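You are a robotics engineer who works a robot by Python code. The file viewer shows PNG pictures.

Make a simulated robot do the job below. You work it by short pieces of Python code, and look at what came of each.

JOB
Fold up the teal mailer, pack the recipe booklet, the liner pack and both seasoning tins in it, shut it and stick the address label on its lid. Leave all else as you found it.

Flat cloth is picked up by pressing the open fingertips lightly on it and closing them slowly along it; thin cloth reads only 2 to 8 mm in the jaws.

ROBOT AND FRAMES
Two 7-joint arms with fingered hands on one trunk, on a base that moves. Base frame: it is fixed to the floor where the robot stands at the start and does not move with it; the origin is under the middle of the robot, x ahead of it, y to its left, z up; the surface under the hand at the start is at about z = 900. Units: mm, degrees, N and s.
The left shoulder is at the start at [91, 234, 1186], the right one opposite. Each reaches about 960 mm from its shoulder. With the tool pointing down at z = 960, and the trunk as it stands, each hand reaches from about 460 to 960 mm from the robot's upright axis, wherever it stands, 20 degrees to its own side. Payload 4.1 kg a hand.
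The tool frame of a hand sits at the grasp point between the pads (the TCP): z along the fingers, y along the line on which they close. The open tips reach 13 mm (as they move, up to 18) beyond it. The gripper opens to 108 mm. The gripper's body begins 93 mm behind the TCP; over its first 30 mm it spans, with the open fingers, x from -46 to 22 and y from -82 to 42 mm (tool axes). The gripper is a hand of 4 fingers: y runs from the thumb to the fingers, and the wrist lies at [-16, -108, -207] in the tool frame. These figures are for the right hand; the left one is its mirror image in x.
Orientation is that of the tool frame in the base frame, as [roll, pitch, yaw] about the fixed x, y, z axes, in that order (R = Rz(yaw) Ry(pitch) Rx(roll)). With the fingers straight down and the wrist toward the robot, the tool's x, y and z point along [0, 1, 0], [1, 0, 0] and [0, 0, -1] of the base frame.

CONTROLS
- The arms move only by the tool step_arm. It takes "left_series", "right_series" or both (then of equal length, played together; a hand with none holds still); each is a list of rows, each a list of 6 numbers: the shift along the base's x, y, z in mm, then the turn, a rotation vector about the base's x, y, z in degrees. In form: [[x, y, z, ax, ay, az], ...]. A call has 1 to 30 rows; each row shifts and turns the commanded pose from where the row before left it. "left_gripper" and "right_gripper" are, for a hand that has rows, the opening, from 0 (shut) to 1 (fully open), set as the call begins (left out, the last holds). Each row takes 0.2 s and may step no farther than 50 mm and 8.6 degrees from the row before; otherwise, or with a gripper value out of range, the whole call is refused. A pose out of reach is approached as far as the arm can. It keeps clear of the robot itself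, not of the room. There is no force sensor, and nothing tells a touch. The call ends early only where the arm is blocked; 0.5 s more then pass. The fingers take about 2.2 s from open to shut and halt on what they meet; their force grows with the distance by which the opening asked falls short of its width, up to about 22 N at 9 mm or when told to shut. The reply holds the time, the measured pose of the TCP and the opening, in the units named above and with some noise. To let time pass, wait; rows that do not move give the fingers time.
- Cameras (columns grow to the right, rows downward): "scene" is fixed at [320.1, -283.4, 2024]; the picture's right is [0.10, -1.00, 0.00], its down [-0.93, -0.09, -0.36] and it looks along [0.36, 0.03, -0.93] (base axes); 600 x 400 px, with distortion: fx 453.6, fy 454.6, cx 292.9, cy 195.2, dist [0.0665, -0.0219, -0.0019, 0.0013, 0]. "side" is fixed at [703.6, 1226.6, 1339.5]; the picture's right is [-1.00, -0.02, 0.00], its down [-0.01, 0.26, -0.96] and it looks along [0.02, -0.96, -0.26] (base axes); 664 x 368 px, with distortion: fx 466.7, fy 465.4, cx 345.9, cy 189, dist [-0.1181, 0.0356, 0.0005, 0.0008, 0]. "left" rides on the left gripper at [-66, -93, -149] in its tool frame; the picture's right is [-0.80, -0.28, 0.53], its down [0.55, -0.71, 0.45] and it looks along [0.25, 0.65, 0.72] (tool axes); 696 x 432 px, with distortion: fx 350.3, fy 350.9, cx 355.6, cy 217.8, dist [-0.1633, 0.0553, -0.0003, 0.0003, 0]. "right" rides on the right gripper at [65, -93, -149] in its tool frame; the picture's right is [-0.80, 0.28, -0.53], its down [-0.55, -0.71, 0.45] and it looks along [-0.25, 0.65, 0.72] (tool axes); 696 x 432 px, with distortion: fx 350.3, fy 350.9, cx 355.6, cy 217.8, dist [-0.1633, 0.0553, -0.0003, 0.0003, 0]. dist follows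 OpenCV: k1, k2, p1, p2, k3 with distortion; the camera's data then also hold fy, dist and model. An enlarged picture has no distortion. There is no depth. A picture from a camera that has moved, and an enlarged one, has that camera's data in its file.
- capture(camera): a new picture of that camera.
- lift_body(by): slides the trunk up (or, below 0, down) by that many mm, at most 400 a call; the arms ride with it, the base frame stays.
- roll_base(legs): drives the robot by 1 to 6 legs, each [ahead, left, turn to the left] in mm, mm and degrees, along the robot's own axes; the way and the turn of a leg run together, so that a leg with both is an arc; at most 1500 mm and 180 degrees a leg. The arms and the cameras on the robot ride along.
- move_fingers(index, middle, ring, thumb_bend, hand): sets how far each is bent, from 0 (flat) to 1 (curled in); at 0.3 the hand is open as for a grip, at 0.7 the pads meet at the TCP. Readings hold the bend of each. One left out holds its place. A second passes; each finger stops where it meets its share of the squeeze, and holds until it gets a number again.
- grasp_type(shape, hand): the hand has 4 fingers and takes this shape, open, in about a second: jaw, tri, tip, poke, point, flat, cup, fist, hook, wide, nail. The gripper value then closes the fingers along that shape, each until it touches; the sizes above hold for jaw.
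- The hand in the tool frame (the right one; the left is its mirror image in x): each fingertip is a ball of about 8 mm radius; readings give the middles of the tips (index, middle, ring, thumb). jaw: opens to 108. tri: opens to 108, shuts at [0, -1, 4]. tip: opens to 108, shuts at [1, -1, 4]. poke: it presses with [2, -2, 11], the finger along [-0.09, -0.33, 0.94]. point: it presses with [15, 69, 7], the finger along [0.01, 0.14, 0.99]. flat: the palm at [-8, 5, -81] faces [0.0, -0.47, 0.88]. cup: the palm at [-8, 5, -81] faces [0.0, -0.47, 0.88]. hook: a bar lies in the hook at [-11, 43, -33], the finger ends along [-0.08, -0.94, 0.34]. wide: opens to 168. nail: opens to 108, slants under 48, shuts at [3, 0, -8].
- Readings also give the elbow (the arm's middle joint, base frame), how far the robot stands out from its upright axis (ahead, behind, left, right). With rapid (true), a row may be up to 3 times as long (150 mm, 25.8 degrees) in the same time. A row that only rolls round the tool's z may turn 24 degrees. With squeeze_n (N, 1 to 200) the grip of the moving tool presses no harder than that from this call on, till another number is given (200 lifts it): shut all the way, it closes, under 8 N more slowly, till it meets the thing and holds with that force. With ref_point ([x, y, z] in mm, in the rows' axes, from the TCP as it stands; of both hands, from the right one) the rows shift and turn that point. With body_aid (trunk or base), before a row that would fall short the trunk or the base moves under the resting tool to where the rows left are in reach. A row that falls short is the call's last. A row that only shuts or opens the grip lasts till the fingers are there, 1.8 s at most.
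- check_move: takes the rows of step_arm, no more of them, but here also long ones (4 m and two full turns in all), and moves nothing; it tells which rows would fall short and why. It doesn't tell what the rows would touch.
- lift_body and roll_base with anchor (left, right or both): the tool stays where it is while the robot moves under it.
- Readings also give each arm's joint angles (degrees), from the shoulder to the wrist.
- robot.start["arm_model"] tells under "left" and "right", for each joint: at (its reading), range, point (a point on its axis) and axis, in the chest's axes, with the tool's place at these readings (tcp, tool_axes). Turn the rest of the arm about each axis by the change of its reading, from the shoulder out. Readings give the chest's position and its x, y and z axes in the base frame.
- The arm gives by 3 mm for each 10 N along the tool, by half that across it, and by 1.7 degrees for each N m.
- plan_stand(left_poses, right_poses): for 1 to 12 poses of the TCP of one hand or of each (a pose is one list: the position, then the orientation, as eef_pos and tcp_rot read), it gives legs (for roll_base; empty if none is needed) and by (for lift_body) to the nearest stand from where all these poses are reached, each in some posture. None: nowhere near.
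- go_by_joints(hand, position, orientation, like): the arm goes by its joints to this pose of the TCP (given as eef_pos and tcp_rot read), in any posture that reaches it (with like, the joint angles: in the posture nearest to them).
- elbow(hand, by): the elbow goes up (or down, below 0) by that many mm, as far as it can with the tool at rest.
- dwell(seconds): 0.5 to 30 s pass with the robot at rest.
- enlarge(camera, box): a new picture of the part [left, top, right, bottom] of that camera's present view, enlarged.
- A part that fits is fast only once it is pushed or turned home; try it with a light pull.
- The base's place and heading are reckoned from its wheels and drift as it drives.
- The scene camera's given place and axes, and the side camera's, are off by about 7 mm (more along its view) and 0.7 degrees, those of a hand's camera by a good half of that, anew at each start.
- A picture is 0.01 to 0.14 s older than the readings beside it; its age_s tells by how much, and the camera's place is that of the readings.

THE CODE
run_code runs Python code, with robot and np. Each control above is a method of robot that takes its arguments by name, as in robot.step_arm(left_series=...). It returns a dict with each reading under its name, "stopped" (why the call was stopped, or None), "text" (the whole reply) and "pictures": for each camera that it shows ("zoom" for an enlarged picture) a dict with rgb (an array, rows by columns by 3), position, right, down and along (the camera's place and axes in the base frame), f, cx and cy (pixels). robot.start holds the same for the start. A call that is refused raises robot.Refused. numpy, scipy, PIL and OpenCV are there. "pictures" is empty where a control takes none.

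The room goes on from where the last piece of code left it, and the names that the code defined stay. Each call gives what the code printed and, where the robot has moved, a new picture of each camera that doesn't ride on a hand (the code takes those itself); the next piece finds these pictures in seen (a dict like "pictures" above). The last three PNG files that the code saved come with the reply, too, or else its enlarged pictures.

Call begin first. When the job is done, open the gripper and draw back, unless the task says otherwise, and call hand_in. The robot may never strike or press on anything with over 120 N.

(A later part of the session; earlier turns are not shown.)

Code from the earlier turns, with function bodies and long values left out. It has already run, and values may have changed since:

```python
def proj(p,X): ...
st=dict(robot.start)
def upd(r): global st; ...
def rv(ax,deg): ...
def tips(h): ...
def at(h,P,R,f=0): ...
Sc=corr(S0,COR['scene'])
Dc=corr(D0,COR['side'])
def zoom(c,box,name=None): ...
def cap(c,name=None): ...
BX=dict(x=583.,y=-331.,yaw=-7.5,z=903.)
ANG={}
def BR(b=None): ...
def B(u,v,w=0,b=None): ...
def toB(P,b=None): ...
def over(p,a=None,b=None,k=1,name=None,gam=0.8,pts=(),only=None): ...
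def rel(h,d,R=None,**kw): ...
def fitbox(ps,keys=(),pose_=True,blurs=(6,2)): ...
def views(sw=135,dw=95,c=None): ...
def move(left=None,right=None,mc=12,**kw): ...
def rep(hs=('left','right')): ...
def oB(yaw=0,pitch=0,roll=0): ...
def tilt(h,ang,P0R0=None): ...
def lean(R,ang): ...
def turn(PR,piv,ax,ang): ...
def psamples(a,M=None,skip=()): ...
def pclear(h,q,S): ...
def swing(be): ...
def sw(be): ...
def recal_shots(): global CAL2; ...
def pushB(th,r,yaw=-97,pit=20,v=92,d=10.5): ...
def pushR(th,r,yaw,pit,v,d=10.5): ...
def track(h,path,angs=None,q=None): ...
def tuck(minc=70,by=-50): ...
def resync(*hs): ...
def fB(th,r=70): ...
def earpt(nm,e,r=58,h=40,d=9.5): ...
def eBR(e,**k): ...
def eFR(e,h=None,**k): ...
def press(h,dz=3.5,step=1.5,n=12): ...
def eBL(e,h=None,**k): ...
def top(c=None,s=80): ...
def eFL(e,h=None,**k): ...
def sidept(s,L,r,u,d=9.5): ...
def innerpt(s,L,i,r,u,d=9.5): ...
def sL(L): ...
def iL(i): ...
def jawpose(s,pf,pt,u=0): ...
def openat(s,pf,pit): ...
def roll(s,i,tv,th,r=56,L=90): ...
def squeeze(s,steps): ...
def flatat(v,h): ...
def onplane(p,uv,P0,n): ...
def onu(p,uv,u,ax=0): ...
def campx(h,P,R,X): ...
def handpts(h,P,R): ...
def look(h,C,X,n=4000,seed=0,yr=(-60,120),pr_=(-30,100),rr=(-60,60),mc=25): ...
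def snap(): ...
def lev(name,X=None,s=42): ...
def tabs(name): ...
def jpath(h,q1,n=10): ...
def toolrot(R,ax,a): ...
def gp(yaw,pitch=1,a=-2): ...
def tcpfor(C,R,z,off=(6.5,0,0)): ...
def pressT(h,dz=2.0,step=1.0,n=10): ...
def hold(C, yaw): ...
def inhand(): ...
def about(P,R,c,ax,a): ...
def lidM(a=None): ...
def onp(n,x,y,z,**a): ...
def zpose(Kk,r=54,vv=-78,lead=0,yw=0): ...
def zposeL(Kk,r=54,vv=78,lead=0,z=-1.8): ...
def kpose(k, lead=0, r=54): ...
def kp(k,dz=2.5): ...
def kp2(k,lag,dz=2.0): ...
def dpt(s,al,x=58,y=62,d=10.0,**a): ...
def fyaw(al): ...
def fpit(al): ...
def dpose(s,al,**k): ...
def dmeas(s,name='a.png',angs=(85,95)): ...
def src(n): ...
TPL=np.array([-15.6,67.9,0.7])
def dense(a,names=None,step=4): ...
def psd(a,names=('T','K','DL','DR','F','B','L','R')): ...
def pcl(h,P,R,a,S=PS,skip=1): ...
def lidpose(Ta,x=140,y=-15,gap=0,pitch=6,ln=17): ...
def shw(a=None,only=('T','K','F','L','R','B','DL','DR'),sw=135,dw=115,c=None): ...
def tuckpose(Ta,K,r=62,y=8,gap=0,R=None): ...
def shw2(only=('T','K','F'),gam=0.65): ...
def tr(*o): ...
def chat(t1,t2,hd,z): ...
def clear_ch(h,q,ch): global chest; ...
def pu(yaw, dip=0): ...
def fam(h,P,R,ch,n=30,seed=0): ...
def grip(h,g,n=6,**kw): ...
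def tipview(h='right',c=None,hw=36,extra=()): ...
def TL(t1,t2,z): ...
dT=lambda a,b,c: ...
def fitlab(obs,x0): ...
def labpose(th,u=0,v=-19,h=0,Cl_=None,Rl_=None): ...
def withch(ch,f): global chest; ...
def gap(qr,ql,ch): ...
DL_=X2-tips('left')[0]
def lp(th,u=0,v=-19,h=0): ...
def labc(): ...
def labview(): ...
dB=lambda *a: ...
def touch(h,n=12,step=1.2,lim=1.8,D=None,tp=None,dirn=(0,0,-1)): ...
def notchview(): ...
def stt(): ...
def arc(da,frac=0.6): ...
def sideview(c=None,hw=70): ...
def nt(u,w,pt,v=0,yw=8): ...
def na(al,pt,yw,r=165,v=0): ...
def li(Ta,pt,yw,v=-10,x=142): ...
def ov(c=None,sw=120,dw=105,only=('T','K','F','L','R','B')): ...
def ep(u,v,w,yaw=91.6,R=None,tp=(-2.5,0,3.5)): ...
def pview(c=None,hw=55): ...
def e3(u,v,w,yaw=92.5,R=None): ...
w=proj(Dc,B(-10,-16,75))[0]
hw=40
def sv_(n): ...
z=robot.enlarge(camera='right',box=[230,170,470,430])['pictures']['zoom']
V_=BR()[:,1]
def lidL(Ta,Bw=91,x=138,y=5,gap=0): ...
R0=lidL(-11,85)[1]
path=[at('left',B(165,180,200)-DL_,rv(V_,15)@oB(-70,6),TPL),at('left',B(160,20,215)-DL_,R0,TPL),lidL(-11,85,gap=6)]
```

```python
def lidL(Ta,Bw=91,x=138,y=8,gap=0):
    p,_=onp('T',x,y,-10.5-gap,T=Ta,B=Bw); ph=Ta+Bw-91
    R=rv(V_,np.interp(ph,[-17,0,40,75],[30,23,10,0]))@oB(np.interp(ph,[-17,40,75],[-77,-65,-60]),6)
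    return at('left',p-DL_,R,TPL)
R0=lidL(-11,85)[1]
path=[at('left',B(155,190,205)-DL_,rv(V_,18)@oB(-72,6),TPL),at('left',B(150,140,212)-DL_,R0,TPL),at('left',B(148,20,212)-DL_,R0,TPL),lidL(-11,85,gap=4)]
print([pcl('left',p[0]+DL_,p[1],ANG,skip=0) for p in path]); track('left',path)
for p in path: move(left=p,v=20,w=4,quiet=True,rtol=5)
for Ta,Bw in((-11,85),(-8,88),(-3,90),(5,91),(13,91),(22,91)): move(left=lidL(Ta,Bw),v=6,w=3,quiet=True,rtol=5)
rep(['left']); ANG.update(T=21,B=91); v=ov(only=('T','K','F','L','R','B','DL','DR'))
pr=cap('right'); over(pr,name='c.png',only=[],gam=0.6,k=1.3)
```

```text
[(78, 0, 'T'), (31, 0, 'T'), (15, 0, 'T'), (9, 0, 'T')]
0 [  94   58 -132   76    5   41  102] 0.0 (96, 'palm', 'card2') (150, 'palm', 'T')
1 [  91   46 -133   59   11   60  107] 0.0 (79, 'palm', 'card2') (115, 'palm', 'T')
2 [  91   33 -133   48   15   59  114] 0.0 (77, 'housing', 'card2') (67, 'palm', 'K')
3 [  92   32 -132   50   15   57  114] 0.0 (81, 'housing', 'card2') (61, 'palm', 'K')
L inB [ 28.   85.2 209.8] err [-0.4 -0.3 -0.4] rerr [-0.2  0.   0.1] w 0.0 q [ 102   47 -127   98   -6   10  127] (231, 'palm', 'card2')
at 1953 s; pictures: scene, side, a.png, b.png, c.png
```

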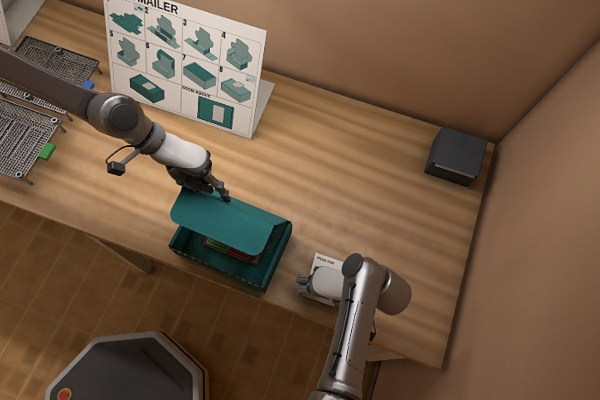

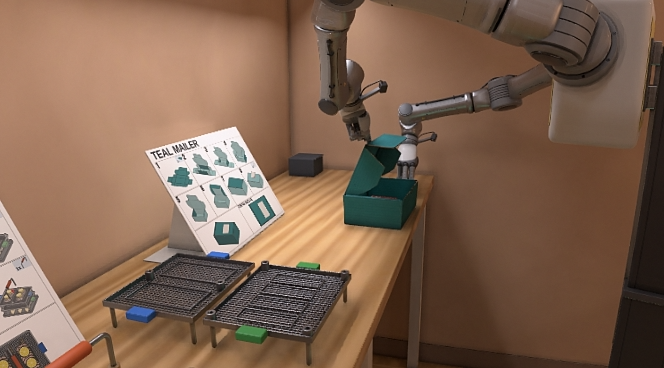

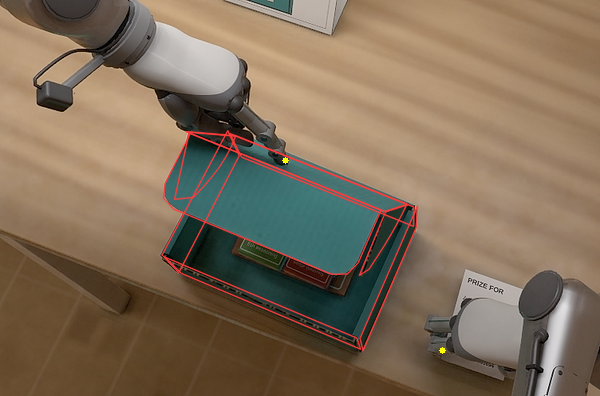

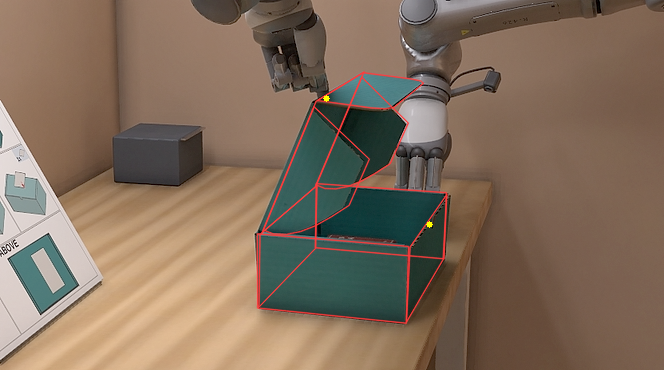

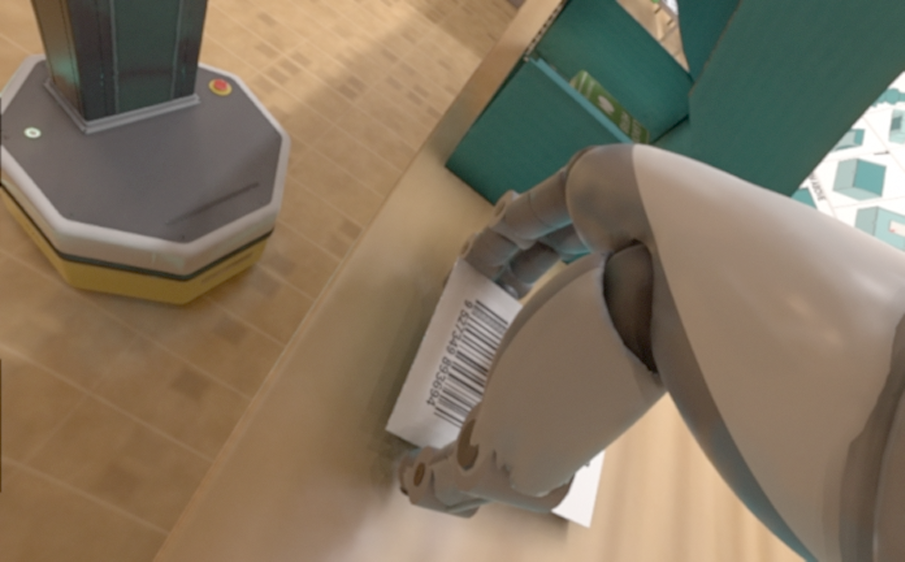

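```python
for Ta in(27,32,37): move(left=lidL(Ta),v=4,w=2,quiet=True,rtol=5)
rep(['left']); ANG.update(T=35)
c=proj(Dc,B(20,110,100))[0]; z=zoom('side',[c[0]-55,c[1]-33,c[0]+55,c[1]+33]); over(z,name='b.png',only=['T'],gam=0.65)
c=proj(Sc,B(20,0,90))[0]; s=zoom('scene',[c[0]-96,c[1]-64,c[0]+96,c[1]+64]); over(s,name='a.png',only=[],gam=0.6)
pr=cap('right'); over(pr,name='c.png',only=[],gam=0.6,k=1.3)
```

```text
L inB [ -8.2  83.4 193.4] err [-1.2 -1.3 -0.6] rerr [-0.1  0.1 -0. ] w 103.6 q [ 104   46 -131  108   -7   -5  130] (271, 'palm', 'table')
at 1956 s; pictures: scene, side, b.png, a.png, c.png
```

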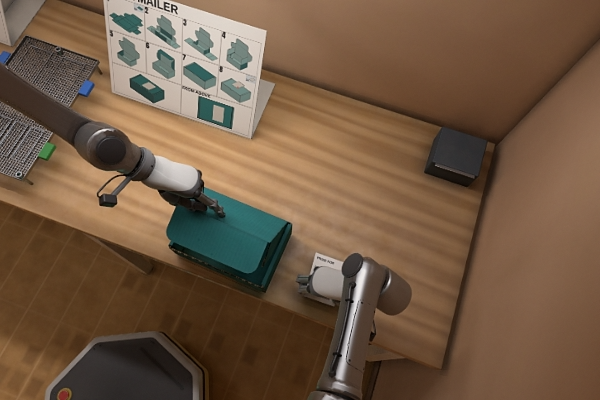

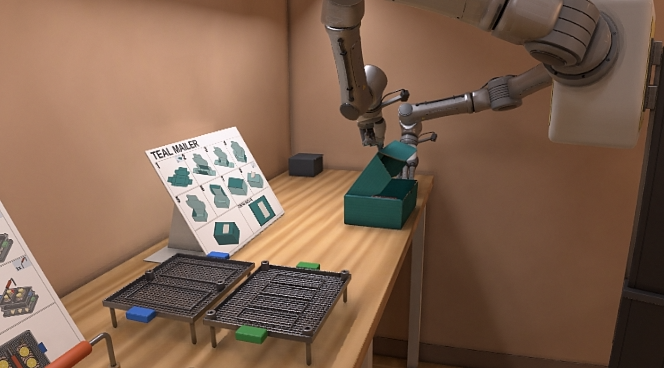

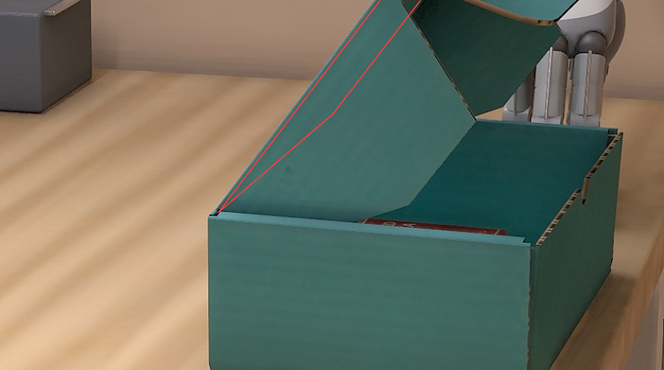

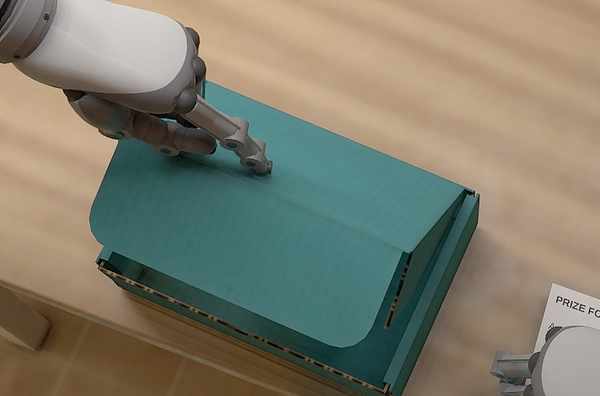

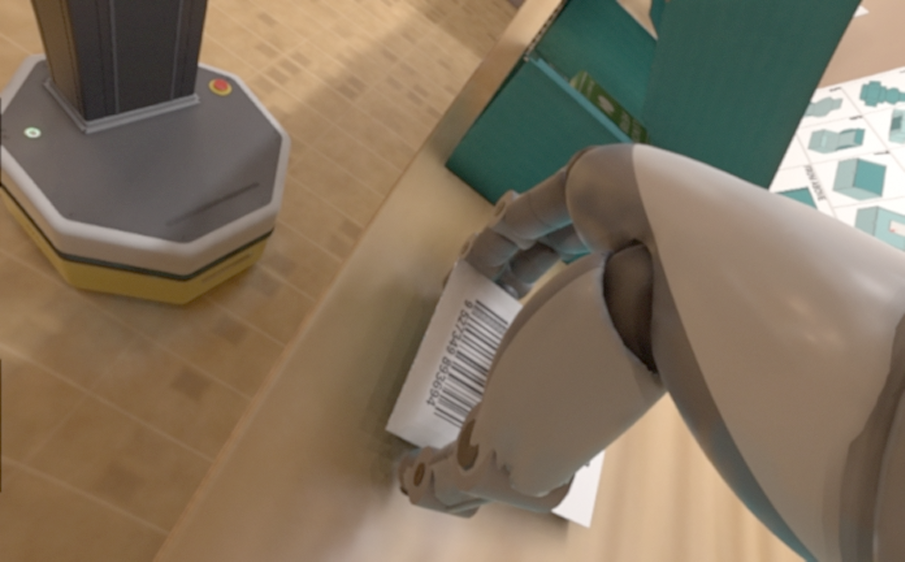

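```python
for Ta in(45,54,63,71): move(left=lidL(Ta),v=6,w=3,quiet=True,rtol=5)
for Ta in(60,50,42): move(left=lidL(Ta),v=8,w=3,quiet=True,rtol=5)
rel('left',dB(-10,0,25),quiet=True)
ANG.update(T=50,K=74,B=90)
v=views(110,80,B(0,0,100)); fitbox(v[1:],keys=('T','K'),pose_=False)
over(v[0],name='a.png',only=('T','K','F','L','R','B')); over(v[1],name='b.png',only=('T','K','F','L','R','B'))
```

```text
box T [623.3  37.9] yaw -16.0 {'F': 89, 'B': 90, 'DL': 91, 'T': 43, 'BR': 90, 'FR': 90, 'BL': 89, 'FL': 91, 'L': 90, 'Li': 180, 'Ls': 84, 'R': 90, 'Ri': 180, 'Rs': 90, 'K': 68, 'DR': 94}
at 1966 s; pictures: scene, side, a.png, b.png
```

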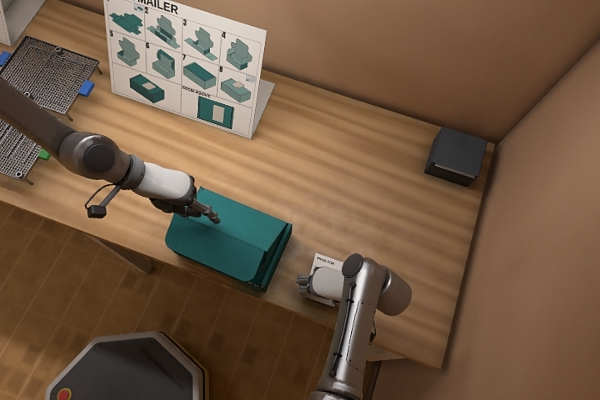

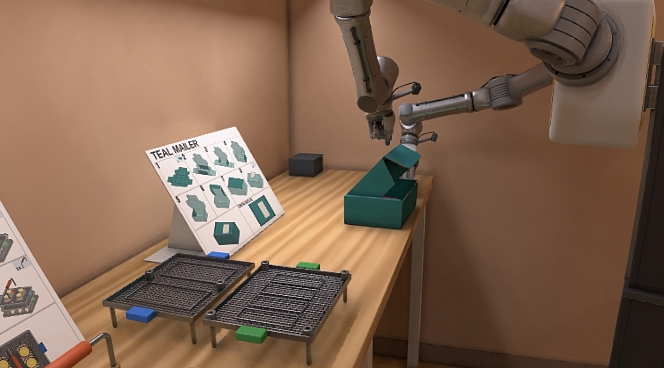

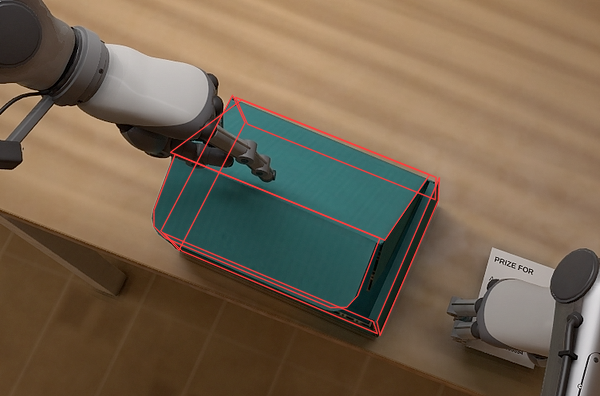

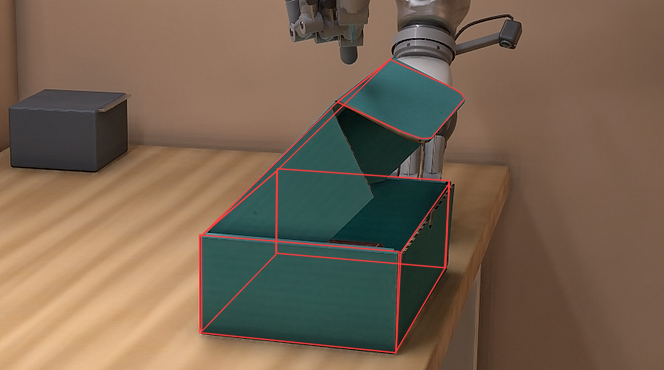

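```python
fitbox(v,keys=(),pose_=True); V_=BR()[:,1]
move(left=lidL(42),v=10,quiet=True)
for Ta in(52,62,72,80.5): move(left=lidL(Ta),v=7,w=3,quiet=True,rtol=5)
for Ta in(70,58,48): move(left=lidL(Ta),v=8,w=3,quiet=True,rtol=5)
rel('left',dB(-10,0,22),quiet=True)
ANG.update(T=52,K=69)
v=views(110,80,B(0,0,100)); fitbox(v,keys=('T','K'))
over(v[0],name='a.png',only=('T','K','F','L','R','B')); over(v[1],name='b.png',only=('T','K','F','L','R','B'))
```

```text
box T [621.8  36.9] yaw -16.6 {'F': 89, 'B': 90, 'DL': 91, 'T': 43, 'BR': 90, 'FR': 90, 'BL': 89, 'FL': 91, 'L': 90, 'Li': 180, 'Ls': 84, 'R': 90, 'Ri': 180, 'Rs': 90, 'K': 68, 'DR': 94}
box T [621.5  36.5] yaw -16.4 {'F': 89, 'B': 90, 'DL': 91, 'T': 54, 'BR': 90, 'FR': 90, 'BL': 89, 'FL': 91, 'L': 90, 'Li': 180, 'Ls': 84, 'R': 90, 'Ri': 180, 'Rs': 90, 'K': 68, 'DR': 94}
at 1976 s; pictures: scene, side, a.png, b.png
```

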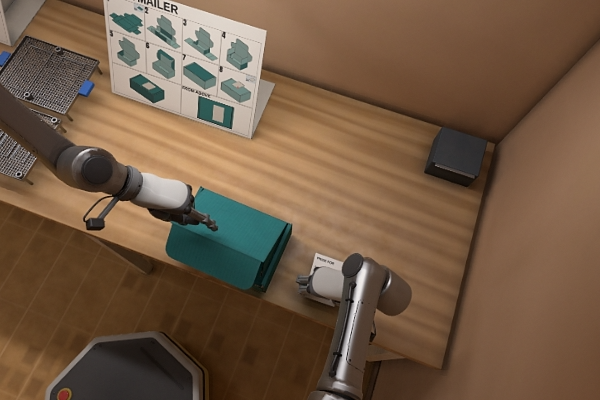

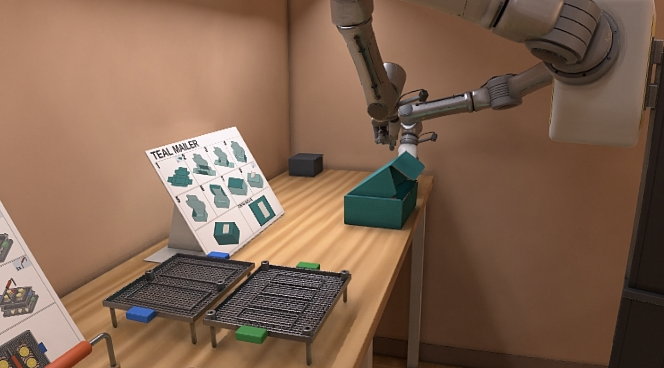

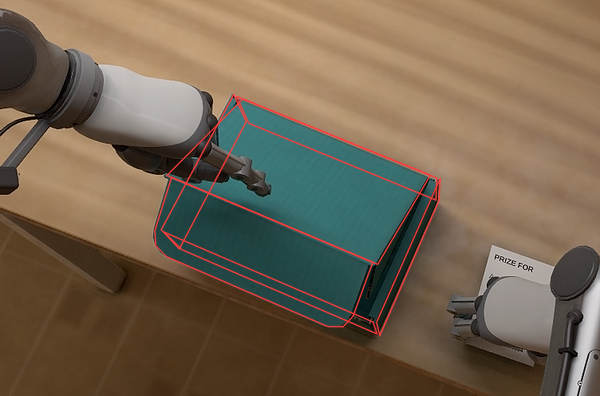

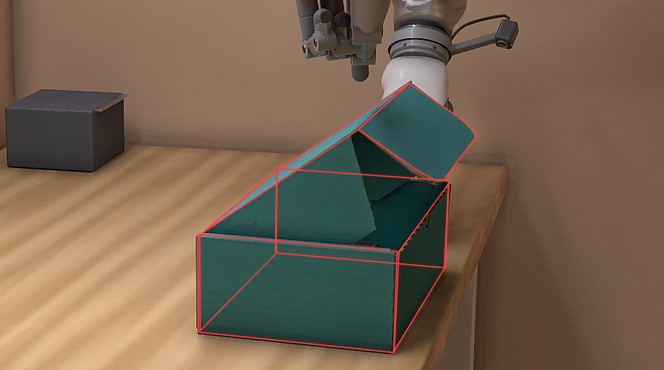

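```python
V_=BR()[:,1]; RL=oB(-45,28)
def tuckL(Ta,kk,r=60,y=0,gap=0):
    p,_=onp('K',r,y,-10.5-gap,T=Ta,K=kk); return at('left',p-DL_,RL,TPL)
a1=at('left',B(-95,5,195)-DL_,RL,TPL)
track('left',[a1,tuckL(54,68,gap=8),tuckL(54,108),tuckL(67,108,r=52)])
move(left=a1,v=20,w=4,quiet=True); move(left=tuckL(54,68,gap=8),v=10,quiet=True)
for kk in(68,76,84,91,97): move(left=tuckL(53.5,kk,r=60-(kk-68)*0.14),v=3,quiet=True)
ANG.update(T=54,K=95)
def tv():
    c=proj(Dc,B(-20,60,100))[0]; z=zoom('side',[c[0]-55,c[1]-33,c[0]+55,c[1]+33]); over(z,name='b.png',only=('T','K','F'),gam=0.65,pts=[tips('left')[0]+DL_])
    c=proj(Sc,B(0,0,90))[0]; s=zoom('scene',[c[0]-96,c[1]-64,c[0]+96,c[1]+64]); over(s,name='a.png',only=('T','K','F','L','R','B'),gam=0.65)
    pl=cap('left'); over(pl,name='c.png',only=[],gam=0.65); print(toB(tips('left')[0]+DL_).round(1)); return s,z
s,z=tv()
```

```text
0 [  82   32 -125  131  -17  -85  127] 0.0 (224, 'housing', 'table') (91, 'palm', 'K')
1 [  78   29 -127  127  -19  -86  127] 0.0 (198, 'housing', 'table') (66, 'palm', 'K')
2 [  77   29 -128  119  -22  -79  131] 0.0 (150, 'housing', 'table') (17, 'palm', 'K')
3 [  74   28 -129  115  -24  -79  132] 0.0 (128, 'housing', 'table') (-4, 'palm', 'K')
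[-82.8   0.4 134.1]
at 1985 s; pictures: scene, side, b.png, a.png, c.png
```

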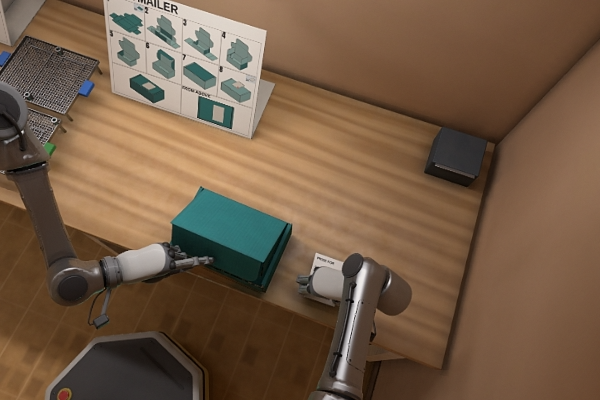

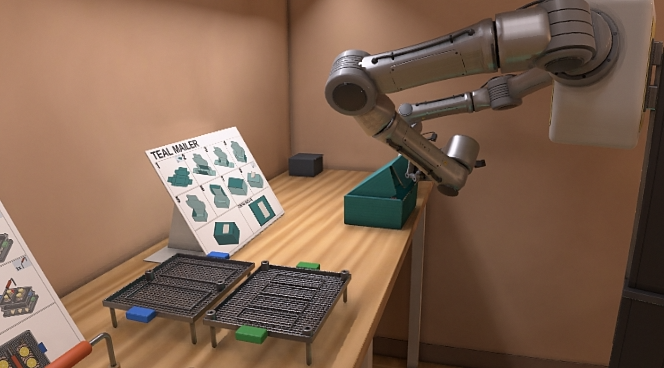

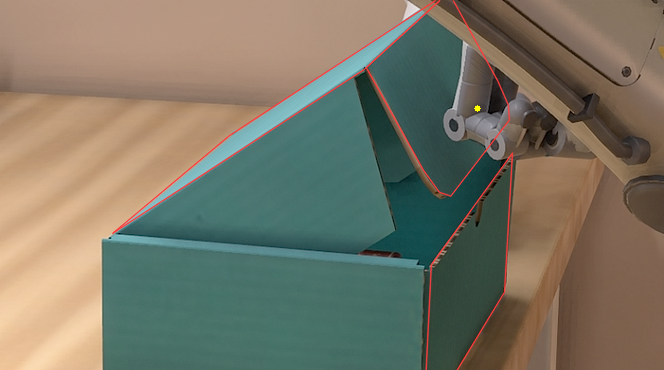

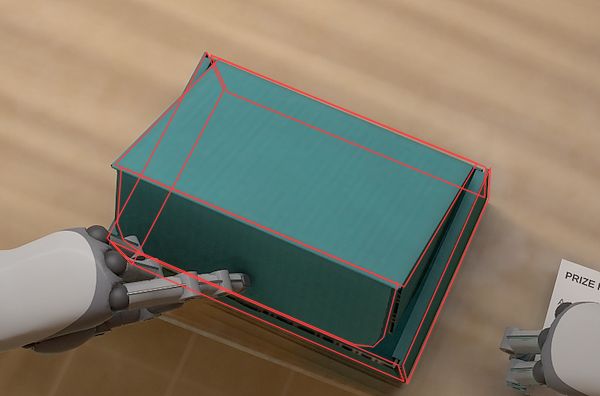

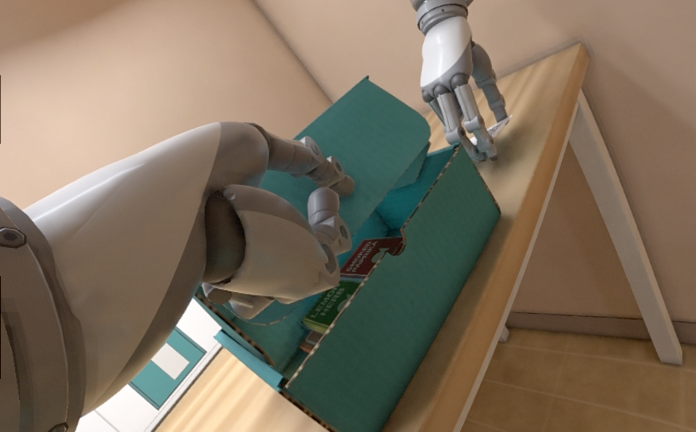

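```python
RL=oB(-32,28)
track('left',[tuckL(53.5,97,r=56),tuckL(53.5,111,r=54),tuckL(67,109,r=52)])
move(left=tuckL(53.5,97,r=56),v=3,w=2,quiet=True)
for kk in(104,111): move(left=tuckL(53.5,kk,r=60-(kk-68)*0.14),v=3,quiet=True)
ANG.update(T=54,K=109); s,z=tv()
```

```text
0 [  71   24 -120  122  -12  -97  126] 0.0 (177, 'palm', 'table') (65, 'palm', 'K')
1 [  71   25 -120  121  -12  -95  127] 0.0 (168, 'palm', 'table') (52, 'palm', 'K')
2 [  68   22 -123  116  -14  -94  128] 0.0 (139, 'palm', 'table') (41, 'palm', 'K')
[-70.1   0.2 126. ]
at 1989 s; pictures: scene, side, b.png, a.png, c.png
```

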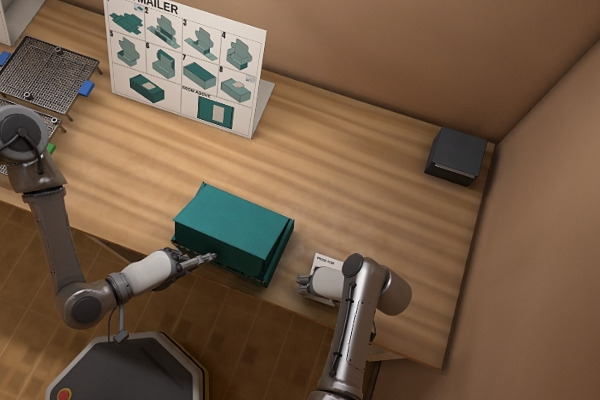

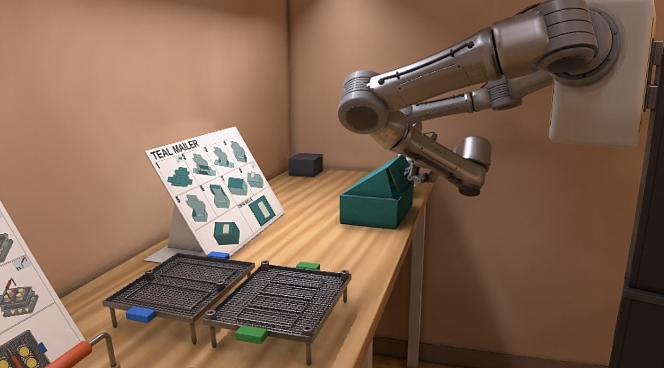

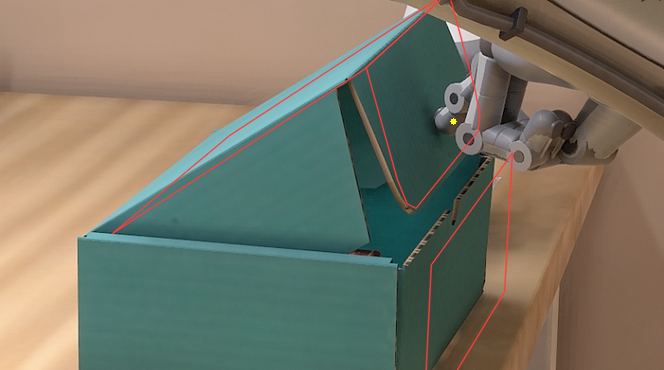

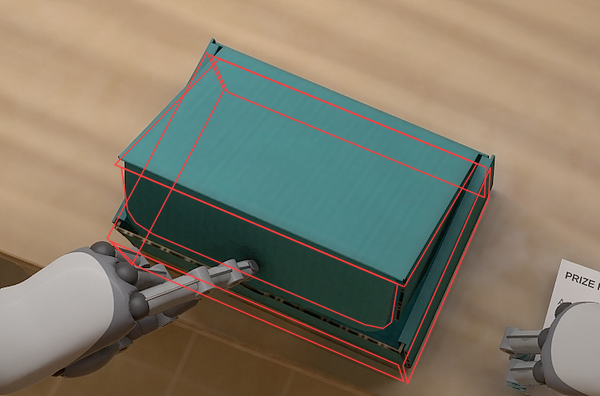

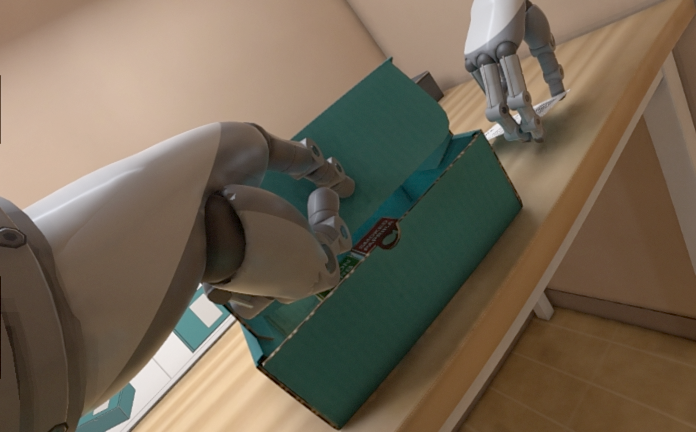

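```python
BX['x'],BX['y']=B(11.5,0)[:2]
for kk in(92,84,76,68): move(left=tuckL(55,kk,r=57),v=5,quiet=True)
move(left=tuckL(55,66,r=60,gap=25),v=8,quiet=True)
ANG.update(T=55,K=72)
v=views(110,80,B(0,0,100)); fitbox(v[:1],keys=()); 
over(v[0],name='a.png',only=('T','K','F','L','R','B')); over(v[1],name='b.png',only=('T','K','F','L','R','B'))
s,z=tv()
```

```text
box T [636.6  37.5] yaw -17.4 {'F': 89, 'B': 90, 'DL': 91, 'T': 55, 'BR': 90, 'FR': 90, 'BL': 89, 'FL': 91, 'L': 90, 'Li': 180, 'Ls': 84, 'R': 90, 'Ri': 180, 'Rs': 90, 'K': 72, 'DR': 94}
[-118.6   -2.6  173.2]
at 1993 s; pictures: scene, side, b.png, a.png, c.png
```

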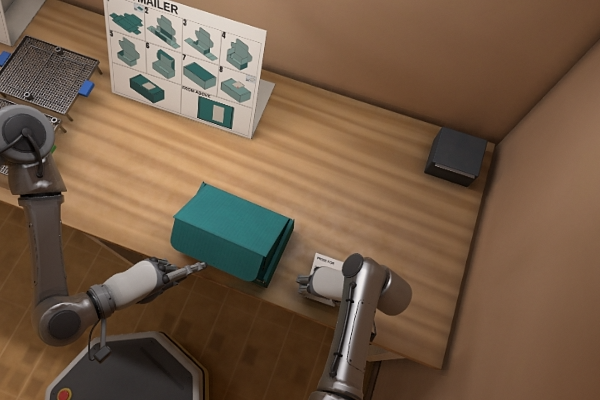

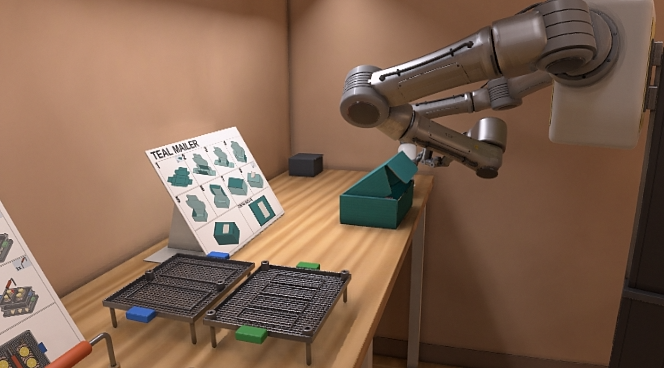

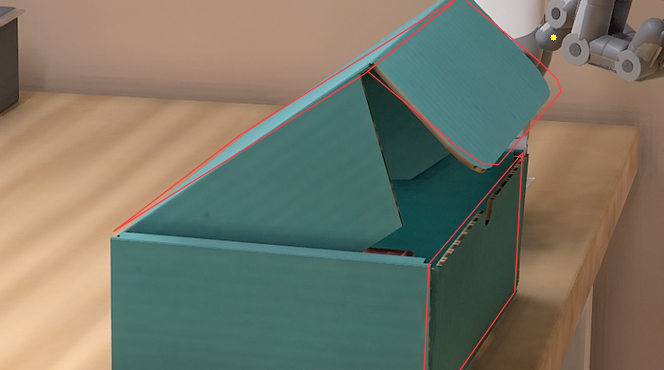

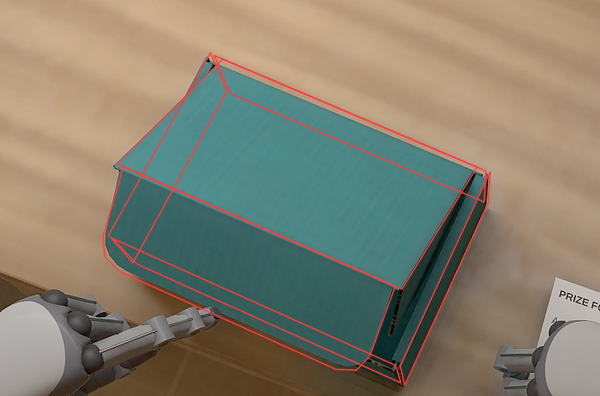

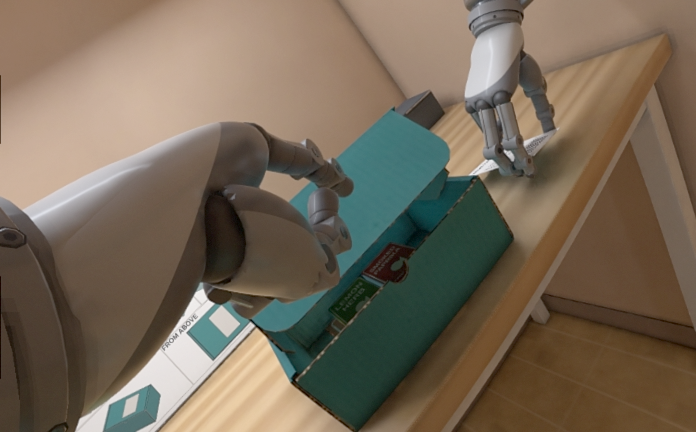

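```python
ANG.update(T=54,K=77); BX['x'],BX['y']=B(-2.5,0)[:2]
fitbox(v,keys=('T','K')); V_=BR()[:,1]; RL=oB(-32,28)
k0=ANG['K']; t0=ANG['T']
move(left=tuckL(t0,k0,r=70.5,gap=6),v=8,quiet=True)
for kk in(k0,85,92,98): move(left=tuckL(54,kk,r=70.5-(kk-k0)*0.14),v=3,quiet=True)
ANG.update(T=54,K=96); s,z=tv()
```

```text
box T [633.6  38.8] yaw -16.7 {'F': 89, 'B': 90, 'DL': 91, 'T': 53, 'BR': 90, 'FR': 90, 'BL': 89, 'FL': 91, 'L': 90, 'Li': 180, 'Ls': 84, 'R': 90, 'Ri': 180, 'Rs': 90, 'K': 78, 'DR': 94}
[-87.1  -0.  122. ]
at 1999 s; pictures: scene, side, b.png, a.png, c.png
```

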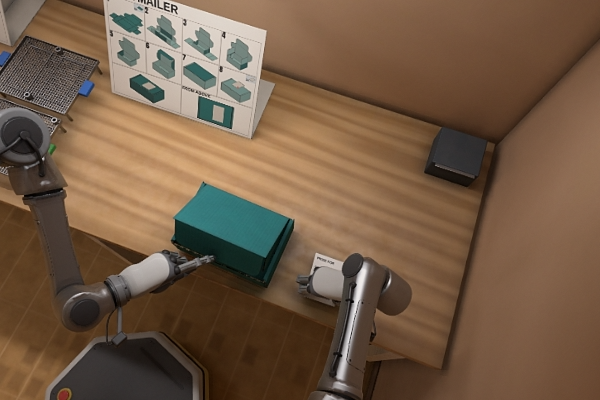

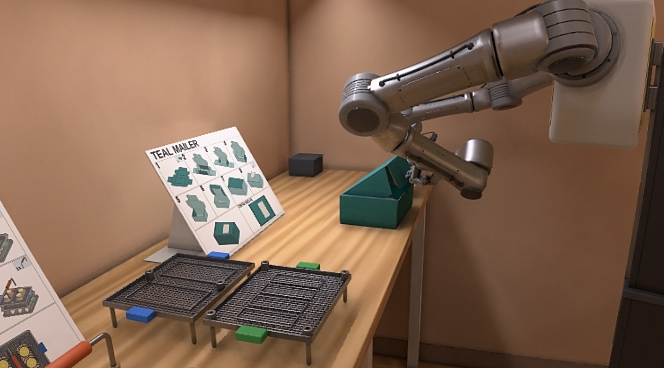

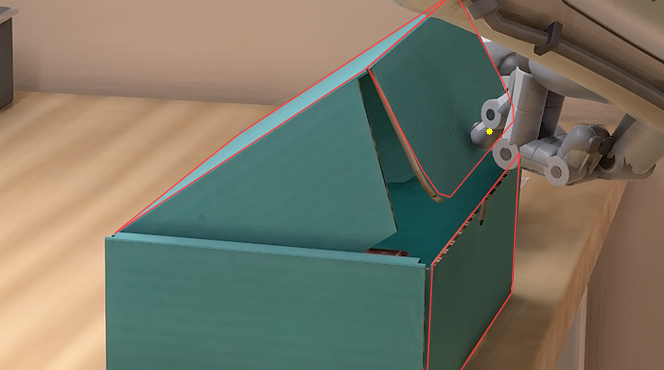

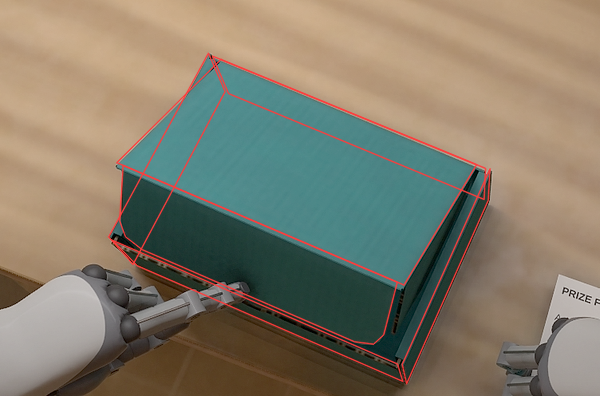

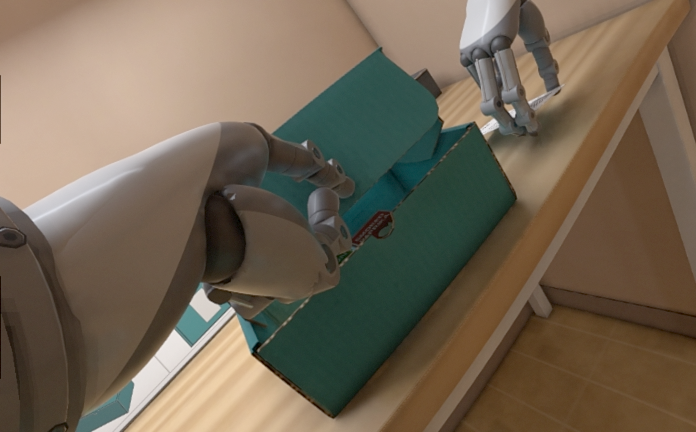

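```python
for Ta,kk in((54.5,103),(55.5,108)): move(left=tuckL(Ta,kk,r=70.5-(kk-k0)*0.14),v=2,quiet=True)
ANG.update(T=55.5,K=107); s,z=tv()
```

```text
[-76.7  -0.1 112.1]
at 2001 s; pictures: scene, side, b.png, a.png, c.png
```

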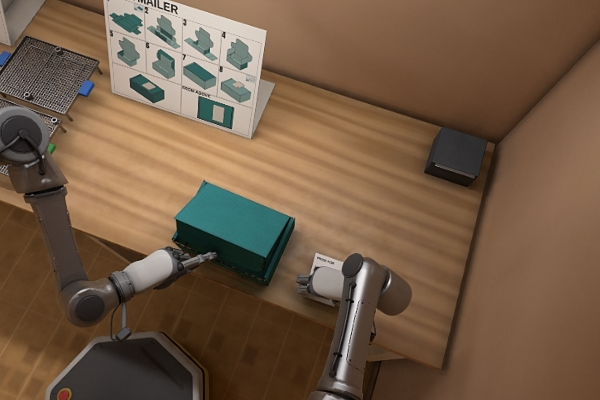

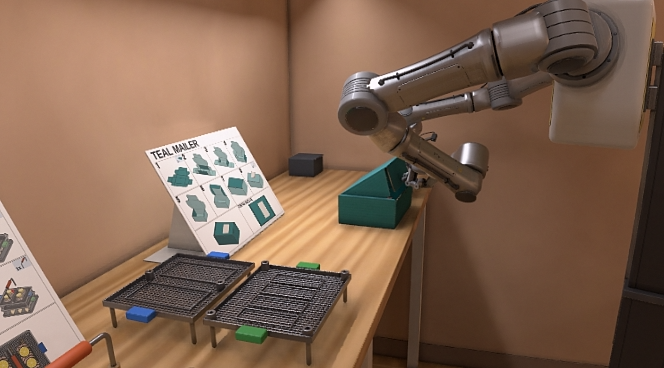

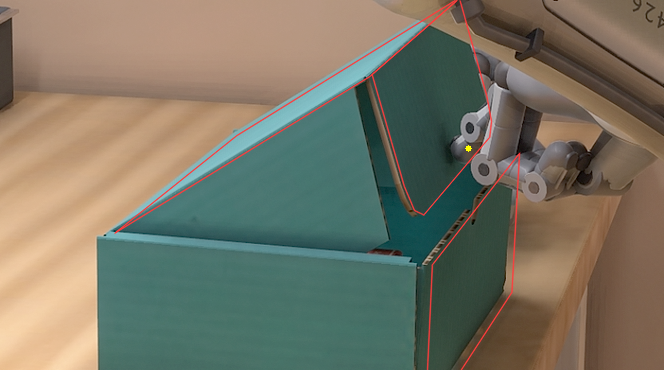

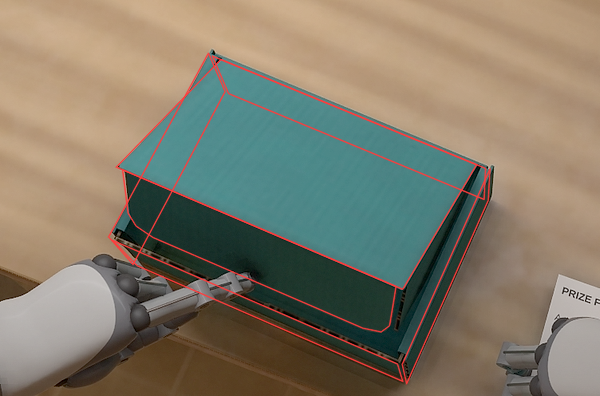

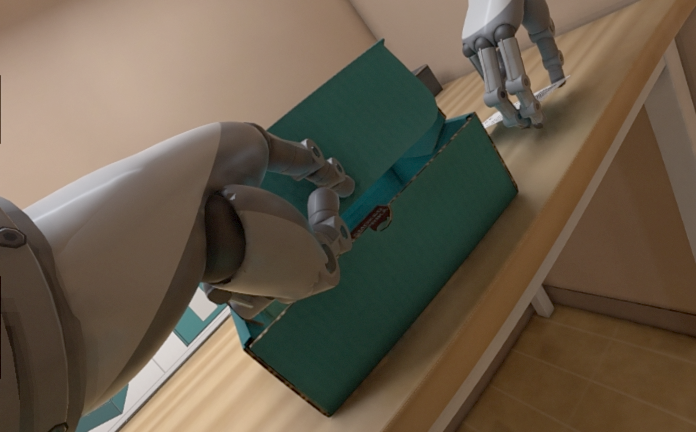

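```python
BX['x'],BX['y']=B(4,0)[:2]
rel('left',dB(-1,0,-19),v=2,quiet=True)
ANG.update(T=63,K=107); s,z=tv()
```

```text
[-83.2  -0.3  92.3]
at 2003 s; pictures: scene, side, b.png, a.png, c.png
```

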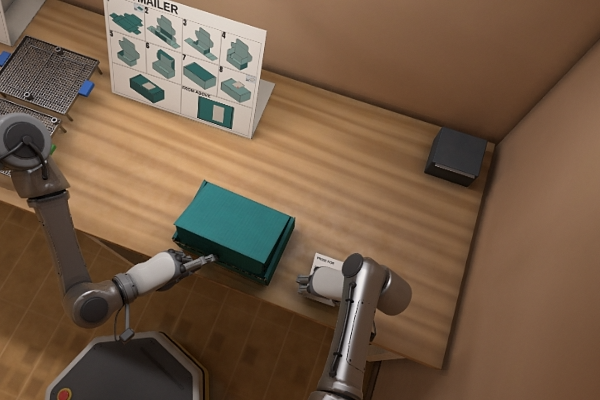

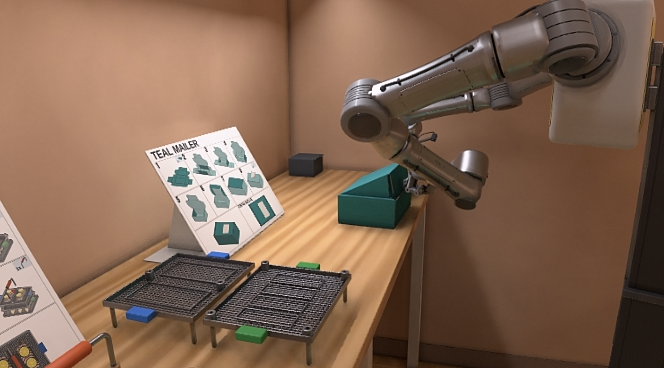

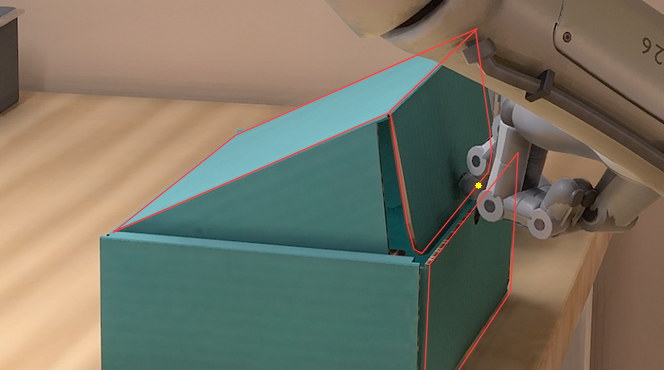

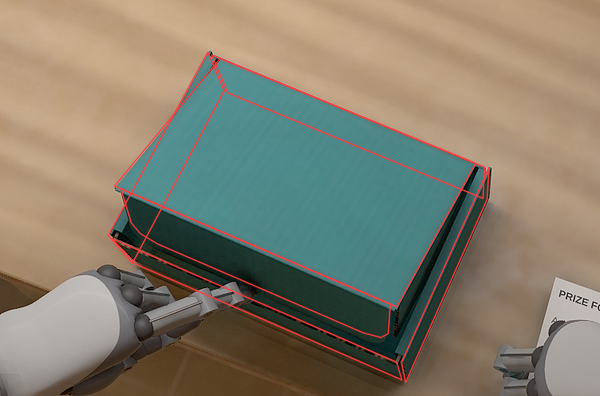

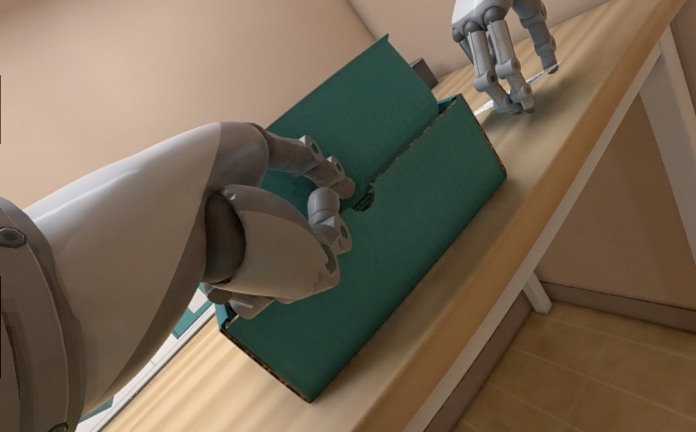

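```python
rel('left',dB(-0.5,-1,-11),v=1.5,quiet=True,tol=14); stt()
ANG.update(T=67,K=106); s,z=tv()
```

```text
R [ -61.5 -210.9   16.2] [ 1.  -0.9 -2.7] [8.8, 42.5, 4.6]  L [-83.1  -1.1  82.2] [-0.7 -0.1  0.3] [-15.6, 68.5, 0.0]
[-83.1  -1.1  82.2]
at 2005 s; pictures: scene, side, b.png, a.png, c.png
```

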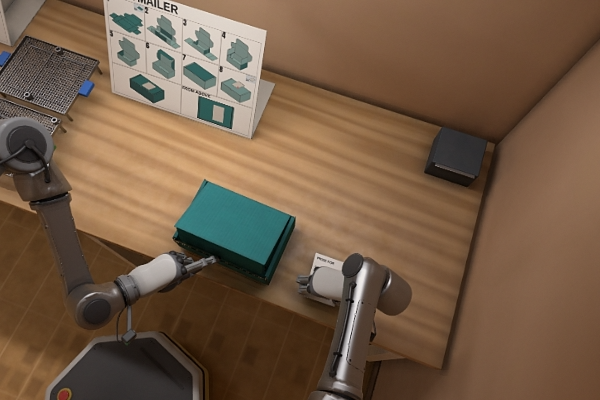

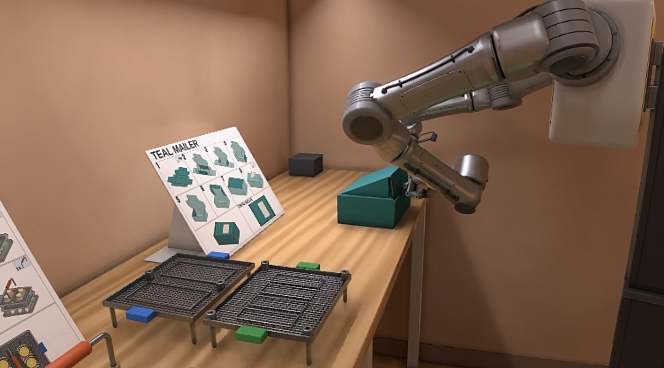

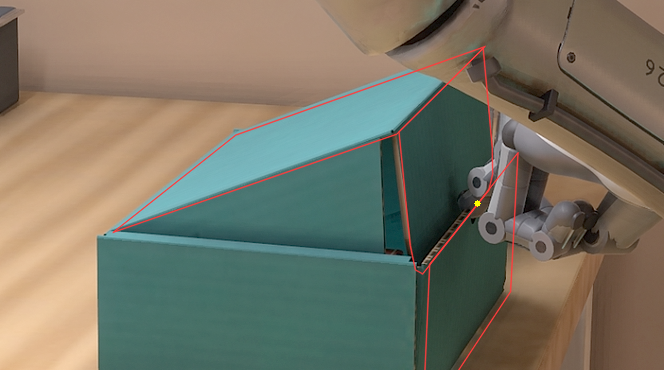

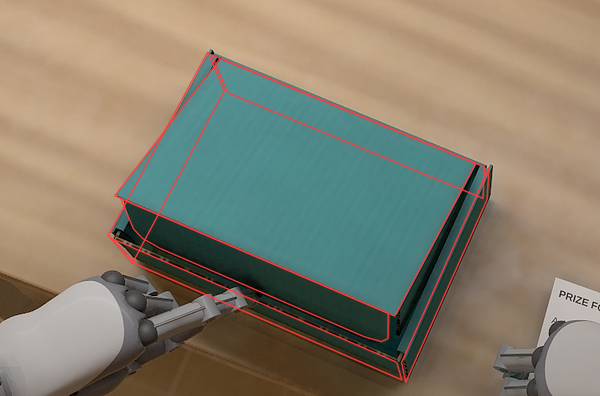

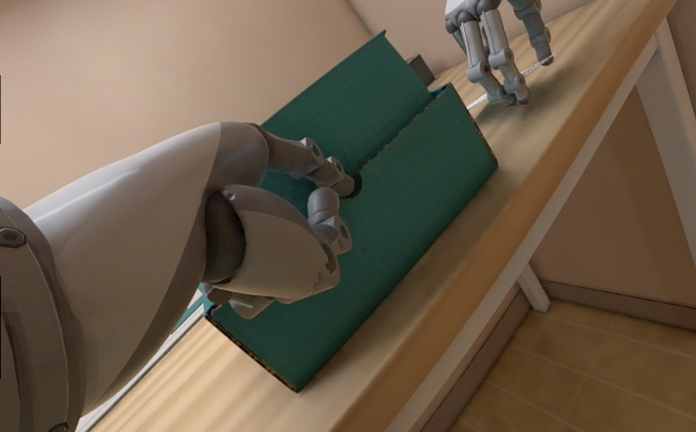

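```python
rel('left',dB(-12,0,0),v=1.5,quiet=True,tol=14)
rel('left',dB(-15,0,12),v=6,quiet=True)
BX['x'],BX['y']=B(2,0)[:2]
move(left=at('left',B(-100,5,175)-DL_,oB(-45,18),TPL),v=15,w=4,quiet=True)
ANG.update(T=66,K=104); s,z=tv()
```

```text
[-99.4   4.7 176. ]
at 2010 s; pictures: scene, side, b.png, a.png, c.png
```

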